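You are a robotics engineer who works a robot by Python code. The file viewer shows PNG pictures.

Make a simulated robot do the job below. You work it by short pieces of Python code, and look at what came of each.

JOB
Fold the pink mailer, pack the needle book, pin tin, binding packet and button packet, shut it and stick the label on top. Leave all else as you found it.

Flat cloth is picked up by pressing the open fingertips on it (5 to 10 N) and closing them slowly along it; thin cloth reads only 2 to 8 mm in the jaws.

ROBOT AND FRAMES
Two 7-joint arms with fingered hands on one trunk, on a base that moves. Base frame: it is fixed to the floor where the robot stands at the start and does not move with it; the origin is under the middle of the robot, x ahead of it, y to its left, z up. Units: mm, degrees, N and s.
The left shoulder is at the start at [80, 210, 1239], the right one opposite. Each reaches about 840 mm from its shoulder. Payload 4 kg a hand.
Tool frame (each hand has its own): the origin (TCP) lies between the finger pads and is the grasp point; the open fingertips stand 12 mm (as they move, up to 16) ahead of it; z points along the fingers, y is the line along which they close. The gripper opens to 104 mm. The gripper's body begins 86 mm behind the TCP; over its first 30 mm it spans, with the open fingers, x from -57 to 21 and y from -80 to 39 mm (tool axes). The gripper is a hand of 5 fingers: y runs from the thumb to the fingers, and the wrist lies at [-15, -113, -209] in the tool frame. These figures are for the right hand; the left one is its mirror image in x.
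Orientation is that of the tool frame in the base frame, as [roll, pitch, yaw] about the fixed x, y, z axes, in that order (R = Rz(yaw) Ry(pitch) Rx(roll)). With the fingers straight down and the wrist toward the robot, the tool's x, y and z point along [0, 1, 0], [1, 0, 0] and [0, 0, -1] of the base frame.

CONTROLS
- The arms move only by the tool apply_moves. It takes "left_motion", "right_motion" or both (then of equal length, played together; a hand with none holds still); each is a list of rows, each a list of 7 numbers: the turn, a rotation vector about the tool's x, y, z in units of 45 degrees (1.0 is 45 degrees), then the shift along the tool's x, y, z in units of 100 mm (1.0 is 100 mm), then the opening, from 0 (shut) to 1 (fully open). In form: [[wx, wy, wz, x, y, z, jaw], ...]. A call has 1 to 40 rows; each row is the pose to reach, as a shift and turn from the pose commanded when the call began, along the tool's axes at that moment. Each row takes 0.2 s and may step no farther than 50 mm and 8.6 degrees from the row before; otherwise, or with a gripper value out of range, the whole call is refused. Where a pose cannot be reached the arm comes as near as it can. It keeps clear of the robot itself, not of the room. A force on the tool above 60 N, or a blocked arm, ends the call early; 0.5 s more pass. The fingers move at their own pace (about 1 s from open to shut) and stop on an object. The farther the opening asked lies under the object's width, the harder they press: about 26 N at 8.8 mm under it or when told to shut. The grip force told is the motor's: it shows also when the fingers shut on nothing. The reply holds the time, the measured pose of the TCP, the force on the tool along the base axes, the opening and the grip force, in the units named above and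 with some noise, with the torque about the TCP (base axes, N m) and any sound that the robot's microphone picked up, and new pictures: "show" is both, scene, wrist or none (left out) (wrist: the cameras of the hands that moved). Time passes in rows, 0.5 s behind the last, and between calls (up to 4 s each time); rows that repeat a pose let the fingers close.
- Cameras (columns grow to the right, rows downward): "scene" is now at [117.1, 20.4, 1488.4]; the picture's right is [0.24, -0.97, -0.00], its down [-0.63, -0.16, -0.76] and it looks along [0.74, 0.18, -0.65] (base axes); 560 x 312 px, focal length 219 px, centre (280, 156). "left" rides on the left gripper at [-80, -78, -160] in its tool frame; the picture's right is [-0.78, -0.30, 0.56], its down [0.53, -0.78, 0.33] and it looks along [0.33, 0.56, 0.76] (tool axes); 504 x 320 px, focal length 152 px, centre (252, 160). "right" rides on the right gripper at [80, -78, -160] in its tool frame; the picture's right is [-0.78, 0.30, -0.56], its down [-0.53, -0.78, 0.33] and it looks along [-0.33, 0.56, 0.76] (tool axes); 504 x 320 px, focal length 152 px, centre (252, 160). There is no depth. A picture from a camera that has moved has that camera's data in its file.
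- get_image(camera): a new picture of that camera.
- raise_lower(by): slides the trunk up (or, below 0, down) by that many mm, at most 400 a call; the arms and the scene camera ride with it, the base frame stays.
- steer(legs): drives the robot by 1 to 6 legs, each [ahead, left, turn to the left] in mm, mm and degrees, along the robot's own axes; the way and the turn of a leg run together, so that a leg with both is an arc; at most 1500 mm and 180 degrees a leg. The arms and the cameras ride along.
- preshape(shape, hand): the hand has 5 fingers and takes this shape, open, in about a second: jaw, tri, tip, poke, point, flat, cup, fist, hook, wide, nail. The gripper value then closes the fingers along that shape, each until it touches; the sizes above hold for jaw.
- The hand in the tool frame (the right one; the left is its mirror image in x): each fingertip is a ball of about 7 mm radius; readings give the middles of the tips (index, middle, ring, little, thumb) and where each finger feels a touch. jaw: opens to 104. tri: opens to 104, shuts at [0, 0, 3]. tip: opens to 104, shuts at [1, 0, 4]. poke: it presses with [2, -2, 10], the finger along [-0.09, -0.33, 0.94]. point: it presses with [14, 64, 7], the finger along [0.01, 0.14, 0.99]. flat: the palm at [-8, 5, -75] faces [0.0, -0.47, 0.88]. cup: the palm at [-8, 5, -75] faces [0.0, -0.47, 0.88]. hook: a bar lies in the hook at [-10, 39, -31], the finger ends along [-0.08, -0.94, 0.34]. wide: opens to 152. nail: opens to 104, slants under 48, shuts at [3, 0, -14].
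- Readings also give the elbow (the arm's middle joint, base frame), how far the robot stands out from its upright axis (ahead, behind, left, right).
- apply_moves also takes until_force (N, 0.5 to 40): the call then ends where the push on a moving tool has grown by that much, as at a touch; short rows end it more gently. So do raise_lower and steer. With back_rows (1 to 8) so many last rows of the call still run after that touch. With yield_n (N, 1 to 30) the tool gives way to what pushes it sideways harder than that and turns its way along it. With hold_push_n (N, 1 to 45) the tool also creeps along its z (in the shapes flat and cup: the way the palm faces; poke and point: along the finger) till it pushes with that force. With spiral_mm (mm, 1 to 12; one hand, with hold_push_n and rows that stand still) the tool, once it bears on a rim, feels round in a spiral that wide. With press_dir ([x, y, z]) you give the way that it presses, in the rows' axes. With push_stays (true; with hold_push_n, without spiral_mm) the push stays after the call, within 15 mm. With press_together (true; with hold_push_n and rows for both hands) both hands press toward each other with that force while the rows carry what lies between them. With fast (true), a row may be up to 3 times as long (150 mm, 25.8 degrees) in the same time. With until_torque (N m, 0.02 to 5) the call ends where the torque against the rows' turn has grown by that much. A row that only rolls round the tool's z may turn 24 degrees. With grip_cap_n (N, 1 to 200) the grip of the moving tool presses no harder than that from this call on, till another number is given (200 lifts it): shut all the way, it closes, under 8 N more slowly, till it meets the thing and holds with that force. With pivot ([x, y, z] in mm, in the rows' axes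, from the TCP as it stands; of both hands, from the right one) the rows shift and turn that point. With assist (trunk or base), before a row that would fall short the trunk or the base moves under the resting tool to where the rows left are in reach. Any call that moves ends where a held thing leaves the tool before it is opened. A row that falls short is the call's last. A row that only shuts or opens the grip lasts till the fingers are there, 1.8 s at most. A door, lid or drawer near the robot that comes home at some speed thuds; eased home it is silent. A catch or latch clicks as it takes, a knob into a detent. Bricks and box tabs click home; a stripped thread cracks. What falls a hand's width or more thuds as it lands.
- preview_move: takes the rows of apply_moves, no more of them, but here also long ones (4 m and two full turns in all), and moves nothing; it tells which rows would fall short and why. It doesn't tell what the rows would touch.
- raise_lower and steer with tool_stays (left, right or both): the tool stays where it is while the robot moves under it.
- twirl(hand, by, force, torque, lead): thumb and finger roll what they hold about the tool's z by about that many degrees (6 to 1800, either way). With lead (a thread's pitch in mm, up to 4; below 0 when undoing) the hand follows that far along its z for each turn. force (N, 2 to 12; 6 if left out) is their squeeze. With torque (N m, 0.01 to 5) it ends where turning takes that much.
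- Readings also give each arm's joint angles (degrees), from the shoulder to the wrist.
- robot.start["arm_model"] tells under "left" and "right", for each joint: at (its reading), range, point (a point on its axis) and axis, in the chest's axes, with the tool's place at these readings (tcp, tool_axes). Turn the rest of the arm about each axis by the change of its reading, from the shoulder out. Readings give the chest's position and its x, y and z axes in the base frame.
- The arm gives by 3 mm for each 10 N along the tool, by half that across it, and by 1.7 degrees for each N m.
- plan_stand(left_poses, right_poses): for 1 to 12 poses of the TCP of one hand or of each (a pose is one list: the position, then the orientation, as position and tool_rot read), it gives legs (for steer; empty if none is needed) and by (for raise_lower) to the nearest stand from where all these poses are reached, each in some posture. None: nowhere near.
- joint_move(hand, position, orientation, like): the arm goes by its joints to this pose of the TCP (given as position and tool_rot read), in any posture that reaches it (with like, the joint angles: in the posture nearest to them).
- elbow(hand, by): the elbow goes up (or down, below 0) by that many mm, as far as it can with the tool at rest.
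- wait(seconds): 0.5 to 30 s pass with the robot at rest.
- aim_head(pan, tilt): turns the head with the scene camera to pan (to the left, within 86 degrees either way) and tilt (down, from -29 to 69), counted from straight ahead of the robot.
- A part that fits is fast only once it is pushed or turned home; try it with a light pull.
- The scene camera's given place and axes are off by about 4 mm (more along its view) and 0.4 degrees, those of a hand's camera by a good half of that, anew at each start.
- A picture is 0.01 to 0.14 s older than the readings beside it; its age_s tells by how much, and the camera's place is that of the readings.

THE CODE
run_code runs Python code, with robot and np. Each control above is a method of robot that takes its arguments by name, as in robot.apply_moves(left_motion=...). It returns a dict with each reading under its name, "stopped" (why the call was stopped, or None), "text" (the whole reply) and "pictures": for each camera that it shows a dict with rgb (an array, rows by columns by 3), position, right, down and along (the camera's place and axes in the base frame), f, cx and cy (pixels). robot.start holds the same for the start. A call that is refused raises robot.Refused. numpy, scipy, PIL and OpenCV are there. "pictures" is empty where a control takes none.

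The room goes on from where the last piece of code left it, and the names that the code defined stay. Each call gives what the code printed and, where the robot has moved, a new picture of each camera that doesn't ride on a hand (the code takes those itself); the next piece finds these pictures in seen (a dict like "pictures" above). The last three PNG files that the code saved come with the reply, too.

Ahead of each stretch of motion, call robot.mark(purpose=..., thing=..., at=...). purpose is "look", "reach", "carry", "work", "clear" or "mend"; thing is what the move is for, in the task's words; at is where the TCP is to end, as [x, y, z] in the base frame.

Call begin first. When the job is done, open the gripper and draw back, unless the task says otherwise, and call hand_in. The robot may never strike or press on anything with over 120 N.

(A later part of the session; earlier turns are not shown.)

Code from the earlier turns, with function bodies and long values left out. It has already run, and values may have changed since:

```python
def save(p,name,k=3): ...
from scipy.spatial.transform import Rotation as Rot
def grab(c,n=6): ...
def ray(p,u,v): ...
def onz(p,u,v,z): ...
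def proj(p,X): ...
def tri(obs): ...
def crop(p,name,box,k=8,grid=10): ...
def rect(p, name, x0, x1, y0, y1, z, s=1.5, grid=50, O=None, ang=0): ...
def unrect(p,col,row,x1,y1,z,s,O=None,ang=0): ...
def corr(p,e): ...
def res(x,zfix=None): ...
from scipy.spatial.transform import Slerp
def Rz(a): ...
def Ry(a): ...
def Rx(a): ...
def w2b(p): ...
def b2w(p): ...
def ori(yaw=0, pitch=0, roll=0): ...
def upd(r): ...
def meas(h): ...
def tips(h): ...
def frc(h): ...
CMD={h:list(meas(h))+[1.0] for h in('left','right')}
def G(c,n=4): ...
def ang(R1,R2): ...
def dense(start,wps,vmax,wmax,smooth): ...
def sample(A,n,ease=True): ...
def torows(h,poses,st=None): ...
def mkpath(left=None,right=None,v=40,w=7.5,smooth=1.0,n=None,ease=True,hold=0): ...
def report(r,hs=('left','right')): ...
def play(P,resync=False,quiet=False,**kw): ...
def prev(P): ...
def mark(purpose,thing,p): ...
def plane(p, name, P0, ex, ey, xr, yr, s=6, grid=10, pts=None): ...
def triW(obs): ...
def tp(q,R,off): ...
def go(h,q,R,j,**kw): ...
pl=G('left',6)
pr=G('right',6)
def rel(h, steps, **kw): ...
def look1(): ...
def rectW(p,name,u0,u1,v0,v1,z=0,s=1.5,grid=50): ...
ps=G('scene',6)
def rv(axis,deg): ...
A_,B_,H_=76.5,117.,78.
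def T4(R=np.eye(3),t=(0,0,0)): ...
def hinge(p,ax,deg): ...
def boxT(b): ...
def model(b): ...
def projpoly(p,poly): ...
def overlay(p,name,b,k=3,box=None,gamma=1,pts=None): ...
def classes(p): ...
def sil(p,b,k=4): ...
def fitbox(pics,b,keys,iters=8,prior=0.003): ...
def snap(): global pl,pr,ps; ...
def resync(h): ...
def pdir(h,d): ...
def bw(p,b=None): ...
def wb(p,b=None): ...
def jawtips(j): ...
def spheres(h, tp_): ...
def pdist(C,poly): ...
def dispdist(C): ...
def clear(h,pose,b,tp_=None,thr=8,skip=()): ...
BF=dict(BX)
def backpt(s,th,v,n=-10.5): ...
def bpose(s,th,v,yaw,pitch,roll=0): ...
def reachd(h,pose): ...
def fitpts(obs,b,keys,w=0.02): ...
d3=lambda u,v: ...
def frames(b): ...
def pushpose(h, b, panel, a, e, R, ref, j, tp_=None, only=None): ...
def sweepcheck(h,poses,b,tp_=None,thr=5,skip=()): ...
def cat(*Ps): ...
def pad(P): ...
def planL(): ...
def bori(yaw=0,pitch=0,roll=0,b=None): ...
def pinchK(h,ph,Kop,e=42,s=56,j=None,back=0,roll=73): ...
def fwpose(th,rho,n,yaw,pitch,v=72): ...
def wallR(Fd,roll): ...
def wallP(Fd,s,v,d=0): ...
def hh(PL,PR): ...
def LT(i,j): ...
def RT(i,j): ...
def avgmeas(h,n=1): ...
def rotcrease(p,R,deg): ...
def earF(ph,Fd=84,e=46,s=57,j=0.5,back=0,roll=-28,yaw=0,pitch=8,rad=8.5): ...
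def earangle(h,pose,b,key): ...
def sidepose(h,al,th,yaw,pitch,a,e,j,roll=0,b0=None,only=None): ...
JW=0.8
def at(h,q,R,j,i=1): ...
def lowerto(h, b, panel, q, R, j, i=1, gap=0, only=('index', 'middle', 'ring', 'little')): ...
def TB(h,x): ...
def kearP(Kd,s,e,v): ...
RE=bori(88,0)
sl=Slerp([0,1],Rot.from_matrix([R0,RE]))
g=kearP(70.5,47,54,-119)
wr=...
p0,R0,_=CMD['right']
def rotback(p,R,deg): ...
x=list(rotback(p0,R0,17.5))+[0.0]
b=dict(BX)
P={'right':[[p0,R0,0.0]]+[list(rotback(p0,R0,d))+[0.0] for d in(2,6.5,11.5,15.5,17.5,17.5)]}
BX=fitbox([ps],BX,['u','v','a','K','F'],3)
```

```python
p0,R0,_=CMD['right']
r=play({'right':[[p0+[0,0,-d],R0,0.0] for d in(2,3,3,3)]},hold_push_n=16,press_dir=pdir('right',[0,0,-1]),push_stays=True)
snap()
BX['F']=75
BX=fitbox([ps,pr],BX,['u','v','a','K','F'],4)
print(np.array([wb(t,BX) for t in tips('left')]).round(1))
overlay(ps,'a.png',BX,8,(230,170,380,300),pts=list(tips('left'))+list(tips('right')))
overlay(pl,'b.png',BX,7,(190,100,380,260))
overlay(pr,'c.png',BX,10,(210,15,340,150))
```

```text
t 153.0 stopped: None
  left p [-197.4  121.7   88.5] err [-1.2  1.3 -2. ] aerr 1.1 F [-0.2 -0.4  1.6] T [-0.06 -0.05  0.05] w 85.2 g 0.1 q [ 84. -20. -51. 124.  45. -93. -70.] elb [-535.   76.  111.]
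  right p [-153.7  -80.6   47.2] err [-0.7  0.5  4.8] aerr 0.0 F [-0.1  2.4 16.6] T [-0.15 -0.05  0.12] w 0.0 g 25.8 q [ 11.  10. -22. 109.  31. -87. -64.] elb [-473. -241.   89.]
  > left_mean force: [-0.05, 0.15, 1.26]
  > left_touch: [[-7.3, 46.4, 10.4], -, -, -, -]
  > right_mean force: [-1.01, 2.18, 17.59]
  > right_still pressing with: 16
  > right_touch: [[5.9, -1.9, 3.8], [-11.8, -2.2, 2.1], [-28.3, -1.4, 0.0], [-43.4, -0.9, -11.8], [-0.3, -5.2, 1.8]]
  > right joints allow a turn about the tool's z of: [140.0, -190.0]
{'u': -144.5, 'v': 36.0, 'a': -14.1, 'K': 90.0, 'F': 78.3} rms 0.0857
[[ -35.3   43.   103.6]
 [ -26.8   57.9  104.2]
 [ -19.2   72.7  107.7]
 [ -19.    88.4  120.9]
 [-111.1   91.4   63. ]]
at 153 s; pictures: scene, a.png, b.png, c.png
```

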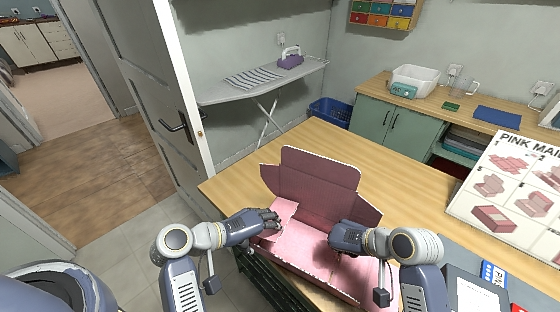

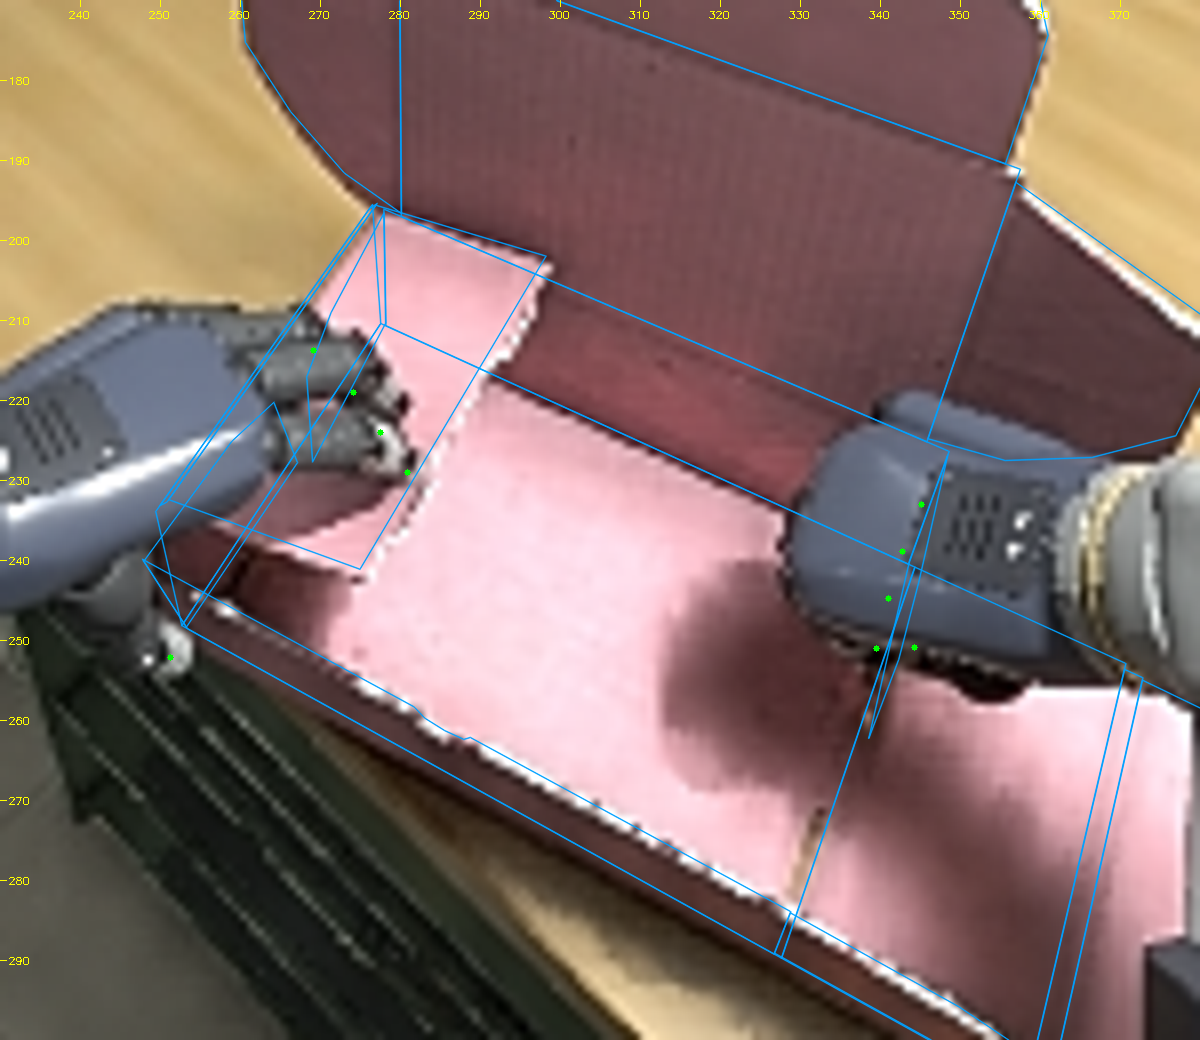

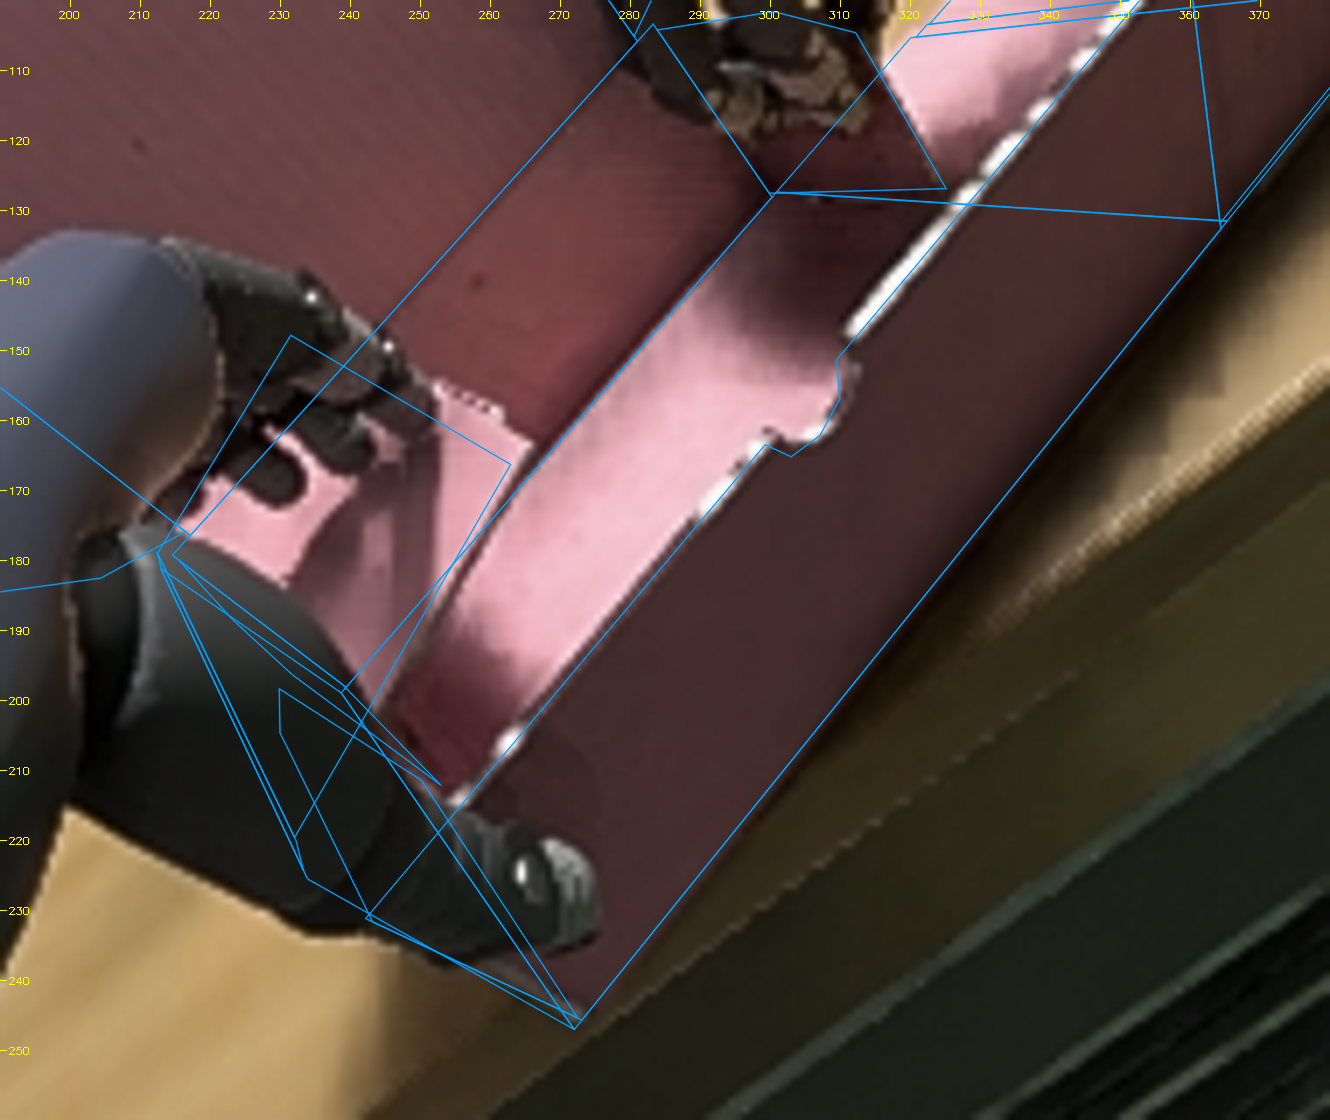

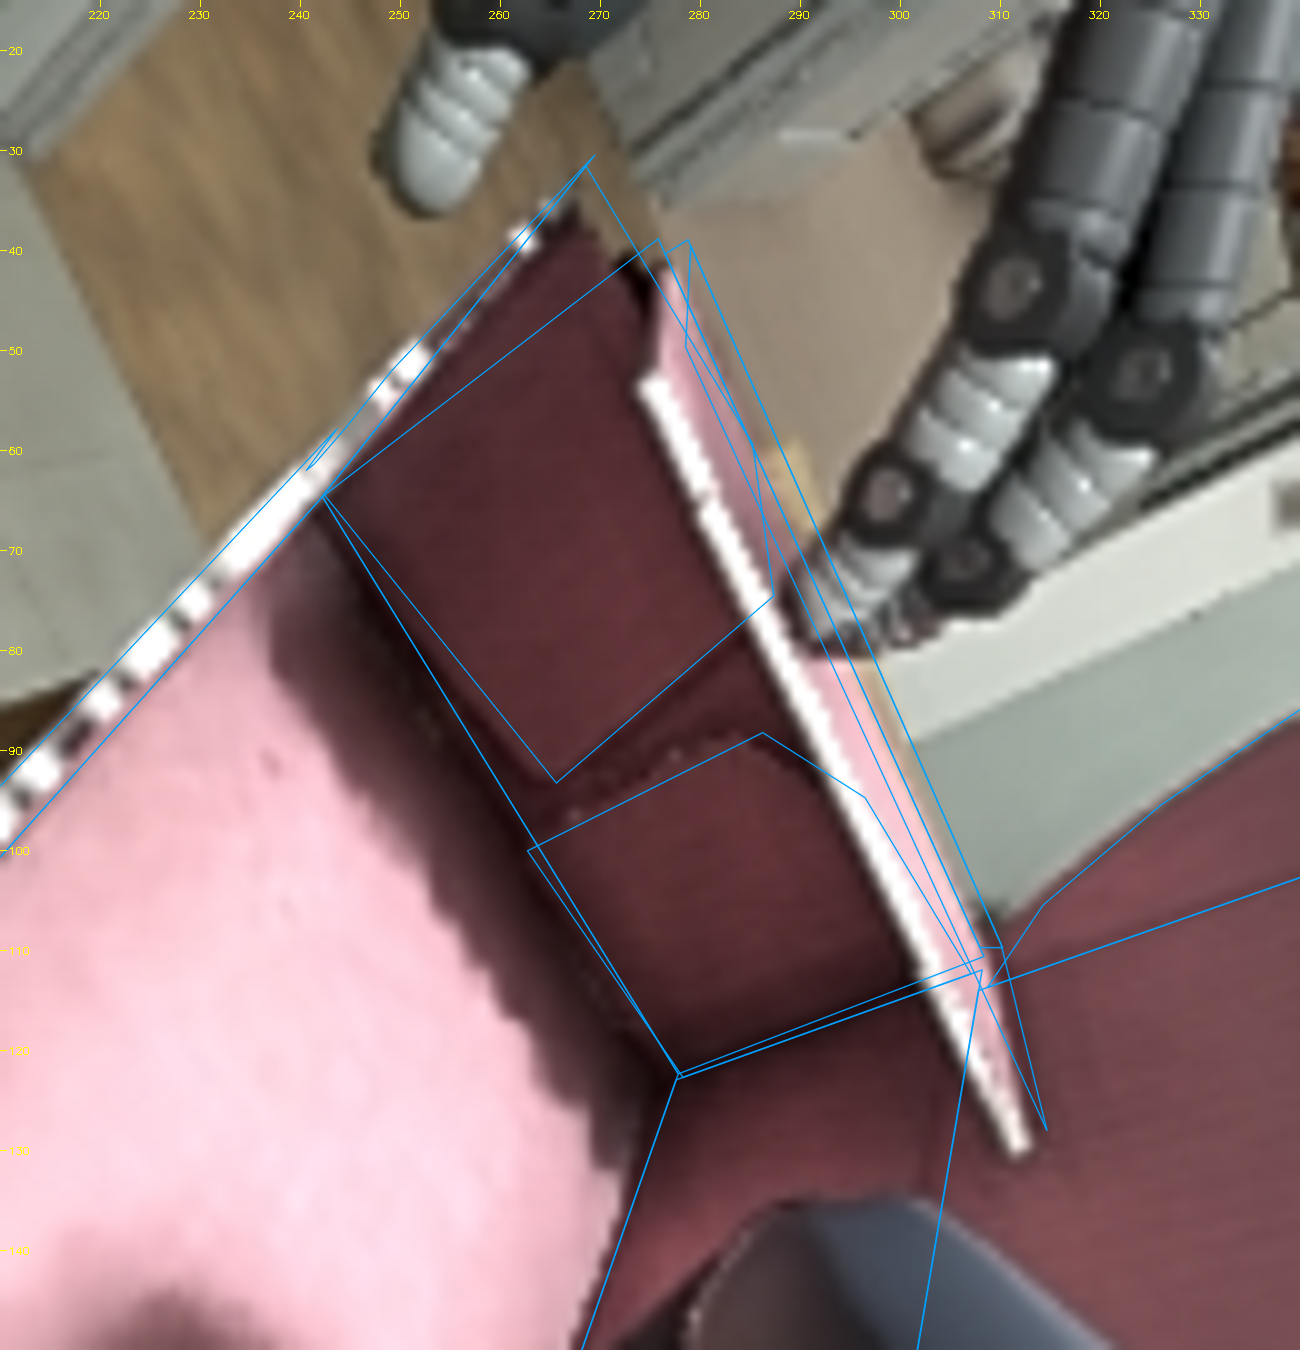

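```python
BF.update(u=BX['u'],v=BX['v'],a=BX['a']); BX.update(oL=90,sL=36,iL=46,eFL=93,eKL=93)
def thumbroll(th,tq,yaw,j=JW):
    b=dict(BX); b.update(oL=89,sL=th/2-4,iL=th/2+4,F=87)
    poly=model(b)['iL']; N,C,r=spheres('left',jawtips(j)); k=[n for n,x in enumerate(N) if not x.startswith('thumb')]
    for pitch in np.arange(35,-25,-0.2):
        R=bori(yaw,pitch); x=at('left',tq,R,j,4); d=pdist(x[0]+C[k]@R.T,poly)-1-r[k]
        if d.min()<-0.5: break
    T=TB('left',x); print(th,'pitch %.1f'%pitch,N[k[d.argmin()]],T[:3].round().tolist(),clear('left',x,b,thr=6,skip=('iL',)))
    return x
WD=[thumbroll(83,[-97,93,63],-29),thumbroll(85,[-87.5,95,62],-29),thumbroll(100,[-87.5,97,60],-29),thumbroll(115,[-87,100,55],-28),thumbroll(130,[-86.5,103,48],-26)]
P=mkpath(left=WD,v=14,w=5,smooth=0.7); prev(P); hh(P['left'],[CMD['right']]*len(P['left']))
```

```text
83 pitch 23.8 indextip [[-22.0, 45.0, 101.0], [-13.0, 59.0, 101.0], [-6.0, 74.0, 105.0]] {}
85 pitch 22.6 indextip [[-12.0, 46.0, 98.0], [-3.0, 61.0, 98.0], [5.0, 76.0, 102.0]] {'thumbtip>front': -2}
100 pitch 14.2 middletip [[-8.0, 46.0, 83.0], [1.0, 61.0, 82.0], [9.0, 75.0, 86.0]] {'thumb>front': 4, 'thumbtip>front': -2}
115 pitch 10.6 ringtip [[-6.0, 50.0, 72.0], [3.0, 65.0, 71.0], [11.0, 79.0, 75.0]] {'thumb>front': 2, 'thumbtip>front': -2}
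130 pitch 11.4 ringtip [[-4.0, 56.0, 66.0], [4.0, 71.0, 65.0], [12.0, 86.0, 70.0]] {'thumb>front': 2, 'thumbtip>front': -3, 'thumbtip>eFL': 4, 'littletip>sL': 4}
6 rows: every row is in reach
left fingertips at the last pose, as now bent (base frame): [[606.0, 439.0, 915.0], [606.0, 456.0, 916.0], [605.0, 473.0, 919.0], [601.0, 487.0, 935.0], [509.0, 441.0, 898.0]]
hand to hand (115, 3, 'indextip', 'middle')
at 153 s; pictures: scene
```

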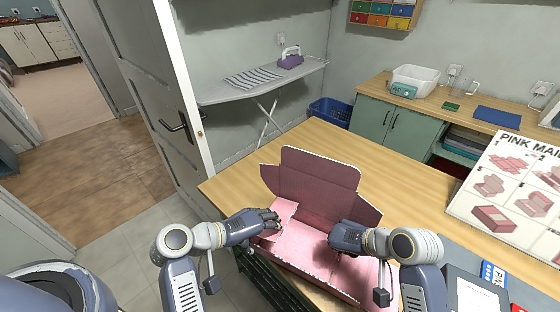

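```python
mark('work','pink mailer: left inner wall',WD[-1][0])
r=play(P,until_force=10)
snap()
BX.update(oL=89,sL=61,iL=69,F=87)
BX=fitbox([ps,pr],BX,['u','v','a','K','F'],3)
print(np.array([wb(t,BX) for t in tips('left')]).round(1))
overlay(ps,'a.png',BX,8,(230,170,380,300),pts=list(tips('left'))+list(tips('right')))
overlay(pl,'b.png',BX,7,(190,100,380,260))
overlay(pr,'c.png',BX,10,(210,15,340,150))
```

```text
t 155.4 stopped: None
  left p [-168.1  125.1   62.7] err [-1.  -1.3  1.4] aerr 0.8 F [-3.6 -2.   4.4] T [-0.05 -0.19 -0.15] w 79.8 g 0.1 q [ 81.   1. -72. 118.  35. -84. -43.] elb [-528.  194.   88.]
  right p [-153.8  -80.7   47.2] err [-0.8  0.4  4.8] aerr 0.1 F [ 0.6  3.8 16. ] T [-0.14 -0.02  0.18] w 0.0 g 25.9 q [ 11.  10. -22. 109.  31. -87. -64.] elb [-473. -242.   88.]
  > left_touch: [-, -, [30.2, 54.1, 7.6], -, [3.6, -43.4, 3.1]]
  > right_still pressing with: 16
  > right_touch: [[4.5, -2.1, 4.2], [-12.3, -1.7, 1.9], [-28.4, -2.0, -0.6], [-43.8, -1.9, -11.5], [-0.1, -5.6, 1.9]]
  > left joints allow a turn about the tool's z of: [200.0, -150.0]
{'u': -143.6, 'v': 36.7, 'a': -14.4, 'K': 90.0, 'F': 89.4} rms 0.0922
[[ -5.2  52.7  66.2]
 [  1.8  67.5  66.3]
 [ 10.7  81.3  72.7]
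 [ 13.1  96.9  84.7]
 [-88.2 100.4  49.6]]
at 155 s; pictures: scene, a.png, b.png, c.png
```

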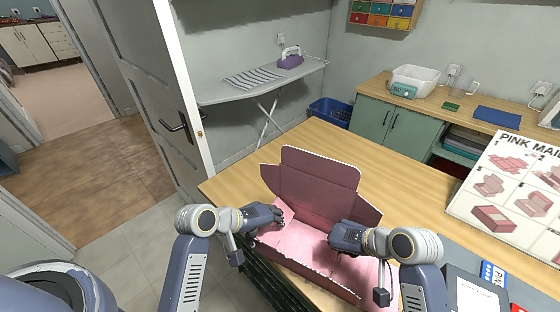

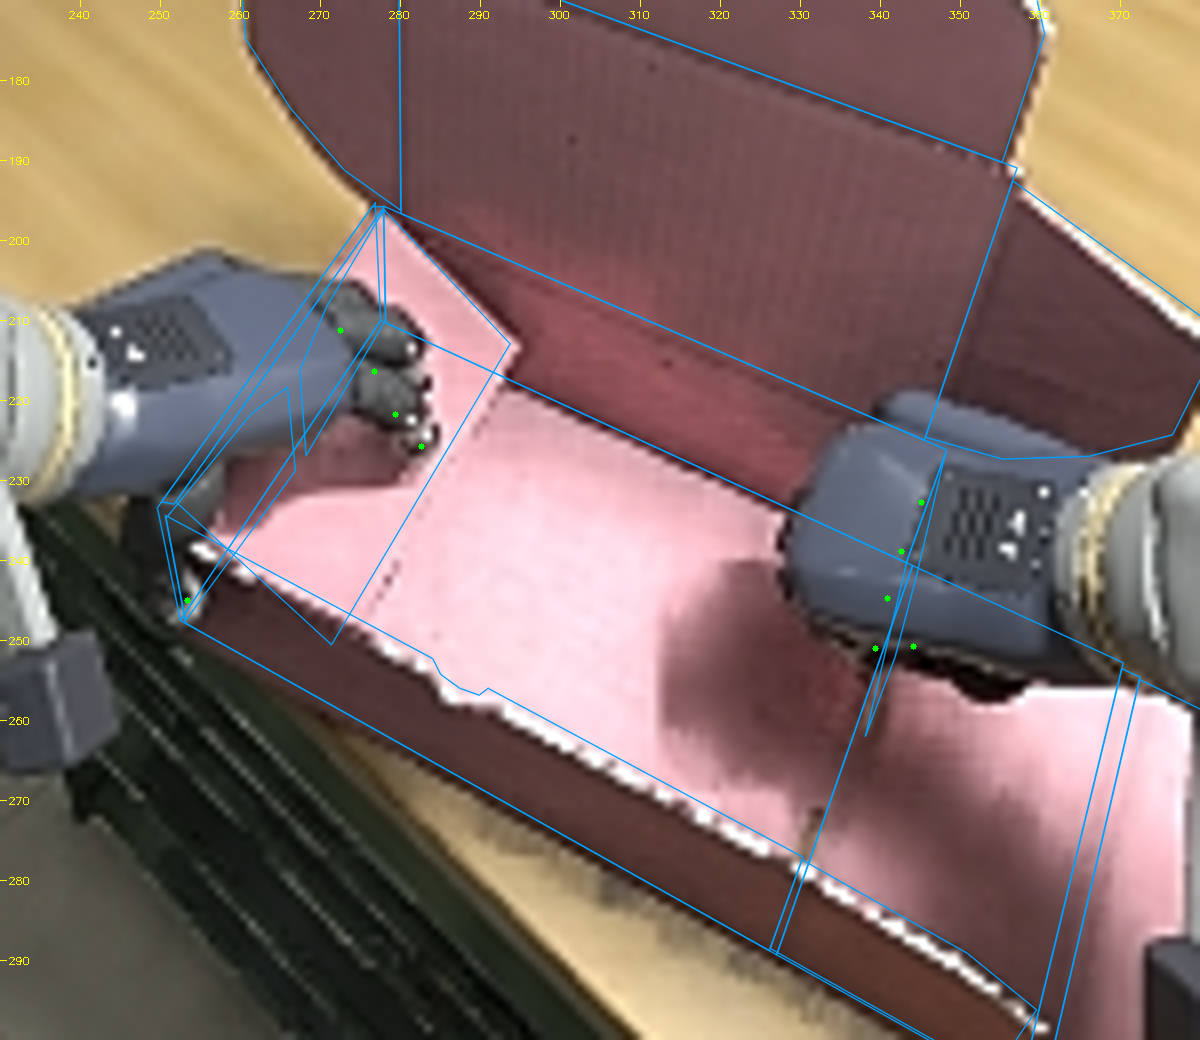

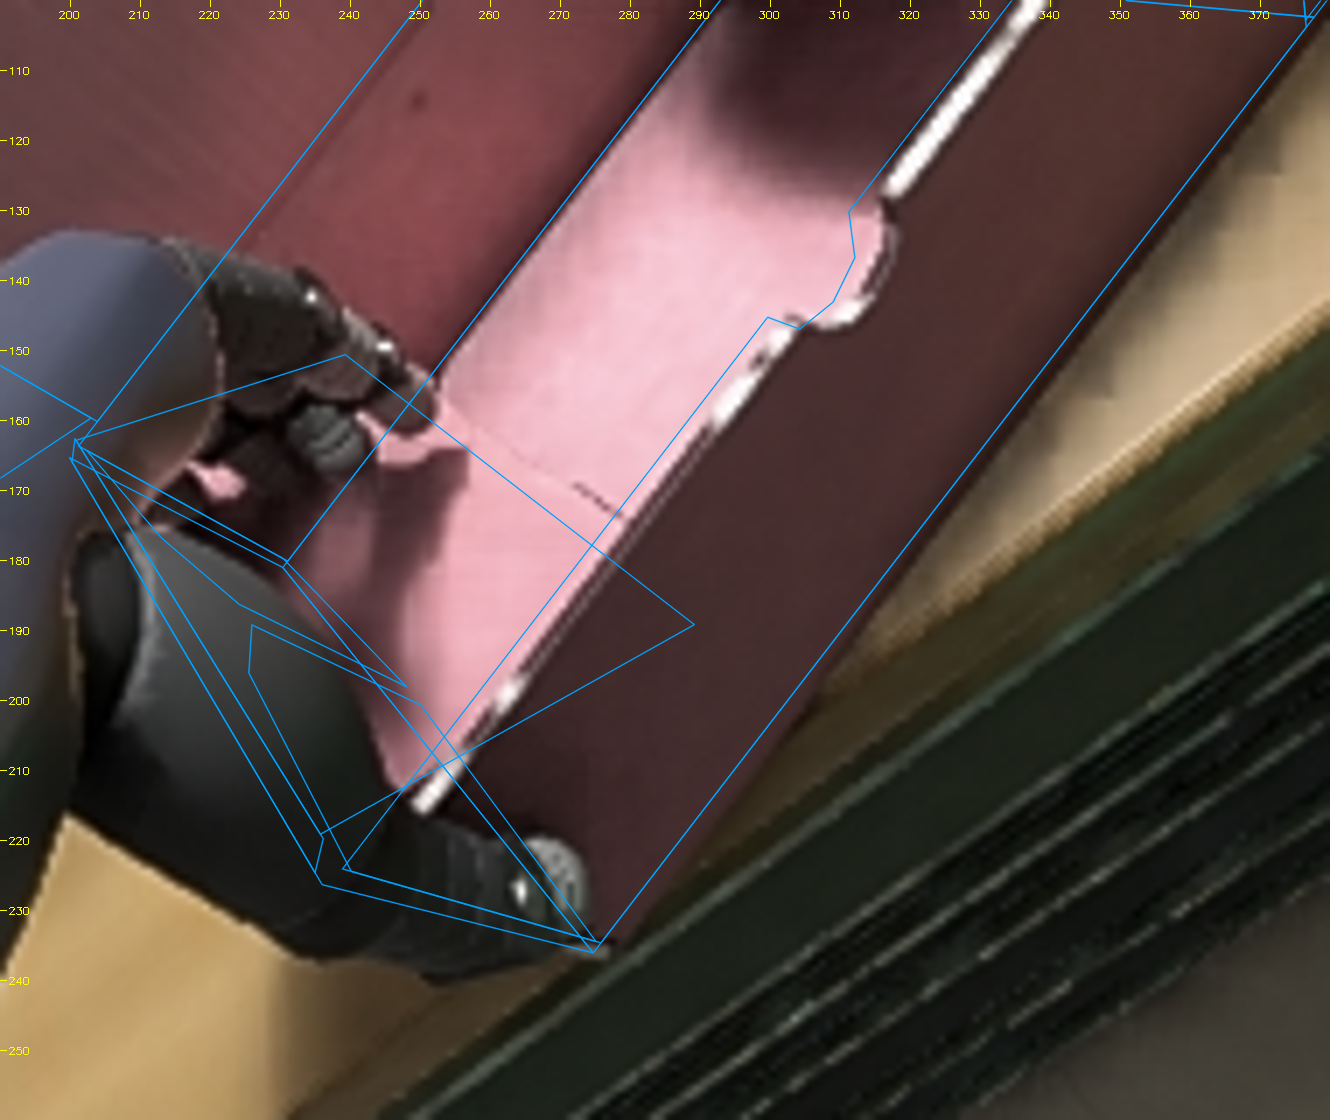

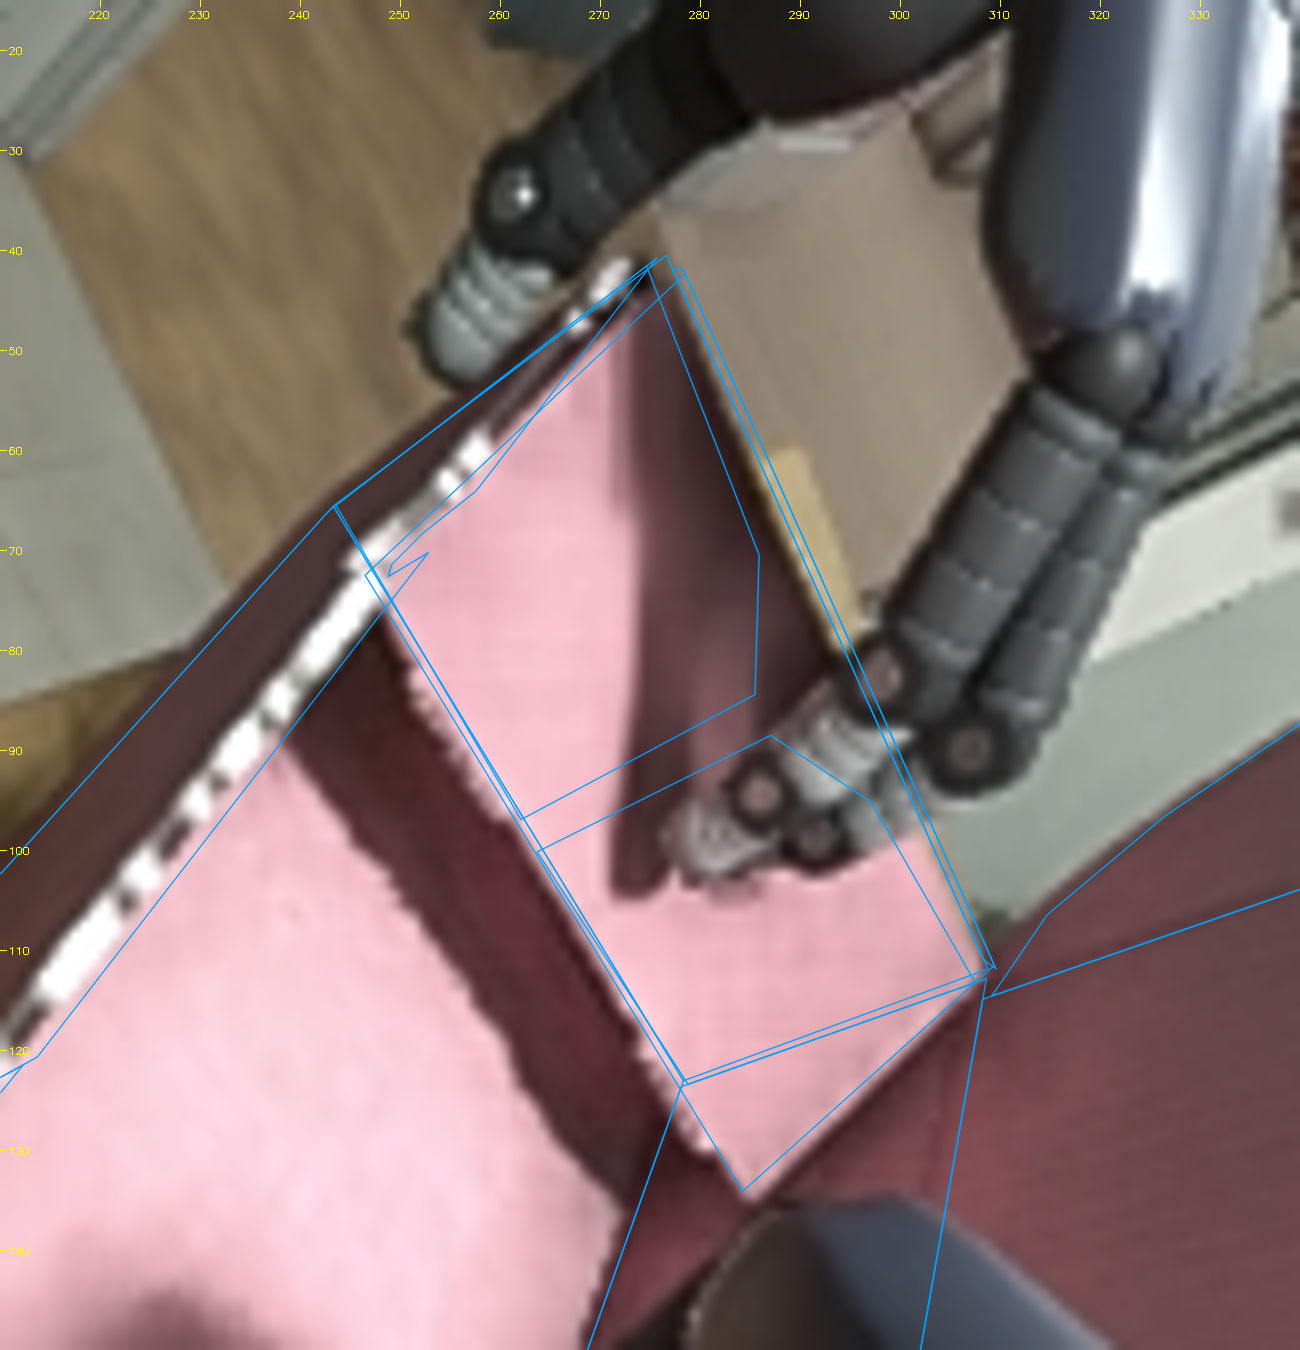

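```python
BX.update(u=-144,v=36.3,a=-14.3,F=87,oL=90,sL=58,iL=64); BF.update(u=-144,v=36.3,a=-14.3)
print(wb(CMD['left'][0],BF), TB('left',CMD['left']).round())
planE=[(89.5,124,-34,11,-14,56),(89.5,126,-48,11,-24,53),(89.5,130,-66,9,-18,51),(89.5,136,-82,6,-4,49),(89.5,146,-90,2,5,48),(89.5,157,-90,-1,6,47)]
WE=[]
for q in planE:
    x,b=sidepose('left',*q,JW); WE.append(x); T=TB('left',x)
    print(q[:3],'mid',T[1].round(),'th',T[4].round(),clear('left',x,b,thr=8))
xp=(bw([-5,113.5,36],BF),bori(-90,0),0.0)
b=dict(BX);b.update(oL=90,sL=90,iL=90); print(clear('left',(xp[0],xp[1],0.07),b,thr=5))
P=mkpath(left=WE,v=18,w=7,smooth=0.7); sweepcheck('left',P['left'],BX,thr=8,skip=('iL',)); prev(P); hh(P['left'],[CMD['right']]*len(P['left']))
print(wb(WE[-1][0],BF))
```

```text
[-44.59893838  81.63556323  59.80227479] [[ -4.  56.  66.]
 [  4.  70.  65.]
 [ 11.  86.  70.]
 [ 13. 101.  86.]
 [-87. 102.  48.]]
(89.5, 124, -34) mid [-14.  59.  61.] th [-100.  103.   44.] {'middletip>iL': 4, 'ringtip>iL': 0, 'littletip>iL': 5}
(89.5, 126, -48) mid [-24.  62.  60.] th [-96. 126.  43.] {'middletip>iL': 3, 'ringtip>iL': 0, 'littletip>iL': 6}
(89.5, 130, -66) mid [-18.  28. 103.] th [-67. 112.  89.] {'thumbtip>front': 8, 'thumbtip>eFL': 4, 'thumbtip>oL': 2, 'thumbtip>sL': -2, 'thumbtip>iL': -2}
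(89.5, 136, -82) mid [-4. 72. 52.] th [-28. 166.  43.] {'indextip>iL': 2, 'middletip>iL': 0, 'ringtip>iL': 2}
(89.5, 146, -90) mid [ 5. 78. 45.] th [ -6. 175.  44.] {'indextip>iL': 0, 'middletip>iL': 0, 'ringtip>iL': 3}
(89.5, 157, -90) mid [ 6. 85. 40.] th [ -5. 183.  43.] {'indextip>iL': 0, 'middletip>iL': 0, 'ringtip>iL': 3}
{'indextip>eFL': 0, 'thumbtip>eFL': 4, 'middletip>eKL': 0, 'ringtip>eKL': 2, 'littletip>eKL': 4, 'thumbtip>oL': -2, 'indextip>iL': 0, 'middletip>iL': 0, 'ringtip>iL': 1, 'littletip>iL': 2, 'thumbtip>iL': 5}
left 14 rows; near: {'thumb>front': (6, 4), 'thumbtip>front': (-6, 5), 'thumbtip>eFL': (-7, 5), 'littletip>sL': (7, 0), 'thumb>eFL': (6, 4), 'thumb>oL': (7, 5), 'thumbtip>oL': (-8, 5), 'thumb>sL': (7, 5), 'thumbtip>sL': (-6, 6)}
14 rows: every row is in reach
left fingertips at the last pose, as now bent (base frame): [[585.0, 463.0, 890.0], [600.0, 471.0, 890.0], [615.0, 475.0, 895.0], [628.0, 484.0, 909.0], [544.0, 551.0, 895.0]]
hand to hand (99, 6, 'indextip', 'index')
[ -5.         133.77217516  44.78418374]
at 155 s; pictures: scene
```

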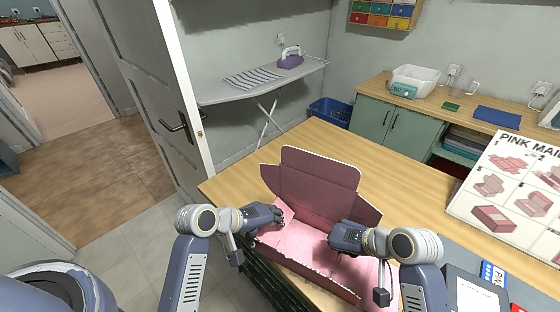

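```python
FING=('index','middle','ring','little')
planE=[(89.5,124,-34,11,-16,54),(89.5,126,-48,11,-26,52),(89.5,130,-66,9,-18,51),(89.5,136,-82,6,-4,49),(89.5,146,-90,2,5,48),(89.5,156,-90,0,6,47)]
WE=[]
for q in planE:
    x,b=sidepose('left',*q,JW,only=FING); WE.append(x); T=TB('left',x)
    print(q[:3],'mid',T[1].round(),'th',T[4].round(),clear('left',x,b,thr=8))
P=mkpath(left=WE,v=18,w=7,smooth=0.7); sweepcheck('left',P['left'],BX,thr=8,skip=('iL',)); r=prev(P)
```

```text
(89.5, 124, -34) mid [-16.  60.  62.] th [-102.  105.   45.] {'middletip>iL': 4, 'ringtip>iL': 0, 'littletip>iL': 5}
(89.5, 126, -48) mid [-26.  63.  60.] th [-98. 127.  43.] {'middletip>iL': 3, 'ringtip>iL': 0, 'littletip>iL': 6}
(89.5, 130, -66) mid [-18.  67.  55.] th [-67. 151.  42.] {'indextip>iL': 5, 'middletip>iL': 0, 'ringtip>iL': 0, 'littletip>iL': 6}
(89.5, 136, -82) mid [-4. 72. 52.] th [-28. 166.  43.] {'indextip>iL': 2, 'middletip>iL': 0, 'ringtip>iL': 2}
(89.5, 146, -90) mid [ 5. 78. 45.] th [ -6. 175.  44.] {'indextip>iL': 0, 'middletip>iL': 0, 'ringtip>iL': 3}
(89.5, 156, -90) mid [ 6. 85. 40.] th [ -5. 182.  42.] {'indextip>iL': 0, 'middletip>iL': 0, 'ringtip>iL': 3}
left 12 rows; near: {'thumbtip>front': (3, 0), 'thumbtip>eFL': (8, 0), 'littletip>sL': (7, 0)}
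12 rows: every row is in reach
left fingertips at the last pose, as now bent (base frame): [[585.0, 462.0, 891.0], [600.0, 470.0, 891.0], [615.0, 475.0, 896.0], [628.0, 484.0, 910.0], [544.0, 550.0, 894.0]]
at 155 s; pictures: scene
```

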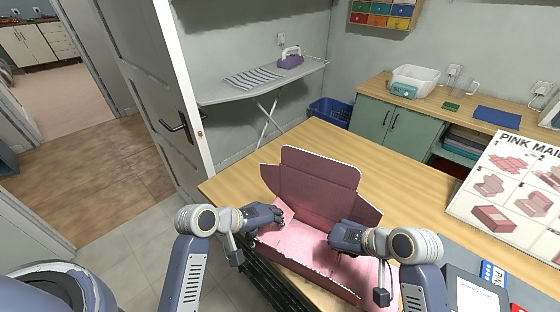

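```python
planE=[((89.5,124,-34,11,-16,54),.8),((89.5,126,-48,11,-26,52),.8),((89.5,129,-66,10,-18,51),.68),((89.5,134,-82,9,-4,49),.52),((89.5,145,-90,6,5,48),.38),((89.5,157,-90,3,6,47),.27)]
WE=[]
for q,j in planE:
    x,b=sidepose('left',*q,j,only=FING); WE.append(x); T=TB('left',x)
    print(q[:3],'mid',T[1].round(),'th',T[4].round(),clear('left',x,b,thr=8))
WE.append((bw([-5,111,38],BF),bori(-90,1),0.15)); WE.append((bw([-5,113.3,37],BF),bori(-90,0),0.03))
print(TB('left',WE[-2]).round(),TB('left',WE[-1]).round())
P=mkpath(left=WE,v=16,w=6.5,smooth=0.6); P['left']+=[[WE[-1][0],WE[-1][1],0.0]]
sweepcheck('left',P['left'][:9],BX,thr=6,skip=('iL',)); r=prev(P)
if 'every row is in reach' in r['text']:
    mark('work','pink mailer: left inner wall',WE[-1][0])
    r=play(P,grip_cap_n=200)
    snap()
    BX.update(oL=90,sL=90,iL=90,F=87,eFL=90,eKL=90)
    BX=fitbox([ps,pr],BX,['u','v','a','K','F'],3)
    print(np.array([wb(t,BX) for t in tips('left')]).round(1))
    overlay(ps,'a.png',BX,8,(230,170,380,300),pts=list(tips('left'))+list(tips('right')))
    overlay(pl,'b.png',BX,7,(190,100,380,260))
    overlay(pr,'c.png',BX,10,(210,15,340,150))
```

```text
(89.5, 124, -34) mid [-16.  60.  62.] th [-102.  105.   45.] {'middletip>iL': 4, 'ringtip>iL': 0, 'littletip>iL': 5}
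(89.5, 126, -48) mid [-26.  63.  60.] th [-98. 127.  43.] {'middletip>iL': 3, 'ringtip>iL': 0, 'littletip>iL': 6}
(89.5, 129, -66) mid [-18.  67.  56.] th [-62. 139.  43.] {'indextip>iL': 5, 'middletip>iL': 1, 'ringtip>iL': 0, 'littletip>iL': 6}
(89.5, 134, -82) mid [-4. 71. 53.] th [-24. 137.  44.] {'indextip>iL': 1, 'middletip>iL': -1, 'ringtip>iL': 1}
(89.5, 145, -90) mid [ 5. 77. 46.] th [ -6. 131.  42.] {'thumbtip>eFL': 7, 'thumbtip>oL': 4, 'indextip>iL': 0, 'middletip>iL': 0, 'ringtip>iL': 3}
(89.5, 157, -90) mid [ 6. 85. 40.] th [ -5. 128.  39.] {'thumbtip>eFL': 4, 'thumbtip>eKL': 6, 'thumbtip>oL': 1, 'indextip>iL': 0, 'middletip>iL': 0, 'ringtip>iL': 2, 'littletip>iL': 8}
[[-11.  96.  34.]
 [  6.  96.  34.]
 [ 22.  95.  38.]
 [ 37.  94.  51.]
 [ -5. 127.  35.]] [[-11. 105.  33.]
 [  6. 105.  33.]
 [ 22. 104.  37.]
 [ 37. 102.  49.]
 [ -5. 123.  34.]]
left 9 rows; near: {'thumbtip>front': (3, 0)}
14 rows: every row is in reach
left fingertips at the last pose, as now bent (base frame): [[595.0, 445.0, 883.0], [610.0, 453.0, 883.0], [624.0, 457.0, 888.0], [638.0, 467.0, 902.0], [554.0, 533.0, 886.0]]
t 163.4 stopped: None
  left p [-123.1  148.5   38.5] err [-2.2  1.1 -0. ] aerr 0.3 F [-0.9 -2.3  4.4] T [-0.15  0.07 -0.02] w 73.6 g 4.8 q [ 43.  51. -65.  74.  82. -94. -82.] elb [-356.  362.  190.]
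  right p [-153.4  -80.5   46.9] err [-0.4  0.6  4.5] aerr 0.1 F [ 0.4  2.9 16.1] T [-0.14 -0.05  0.16] w 0.0 g 25.9 q [ 11.  10. -22. 109.  31. -87. -64.] elb [-473. -243.   91.]
  > left_touch: [[-5.2, 40.2, 7.6], [11.1, 39.7, 7.9], -, -, -]
  > right_still pressing with: 16
  > right_touch: [[6.2, -0.7, 3.9], [-11.0, -1.4, 1.7], [-25.9, -2.3, -0.2], [-42.8, -2.5, -11.9], [0.4, -3.5, 2.4]]
  > left joints allow a turn about the tool's z of: [110.0, -160.0]
{'u': -144.3, 'v': 36.4, 'a': -14.2, 'K': 89.6, 'F': 83.0} rms 0.0881
[[-13.   69.8  31.5]
 [  3.8  69.9  33.3]
 [ 19.5  68.   35.4]
 [ 35.3  73.7  49. ]
 [ -6.8 151.5  33. ]]
at 165 s; pictures: scene, a.png, b.png, c.png
```

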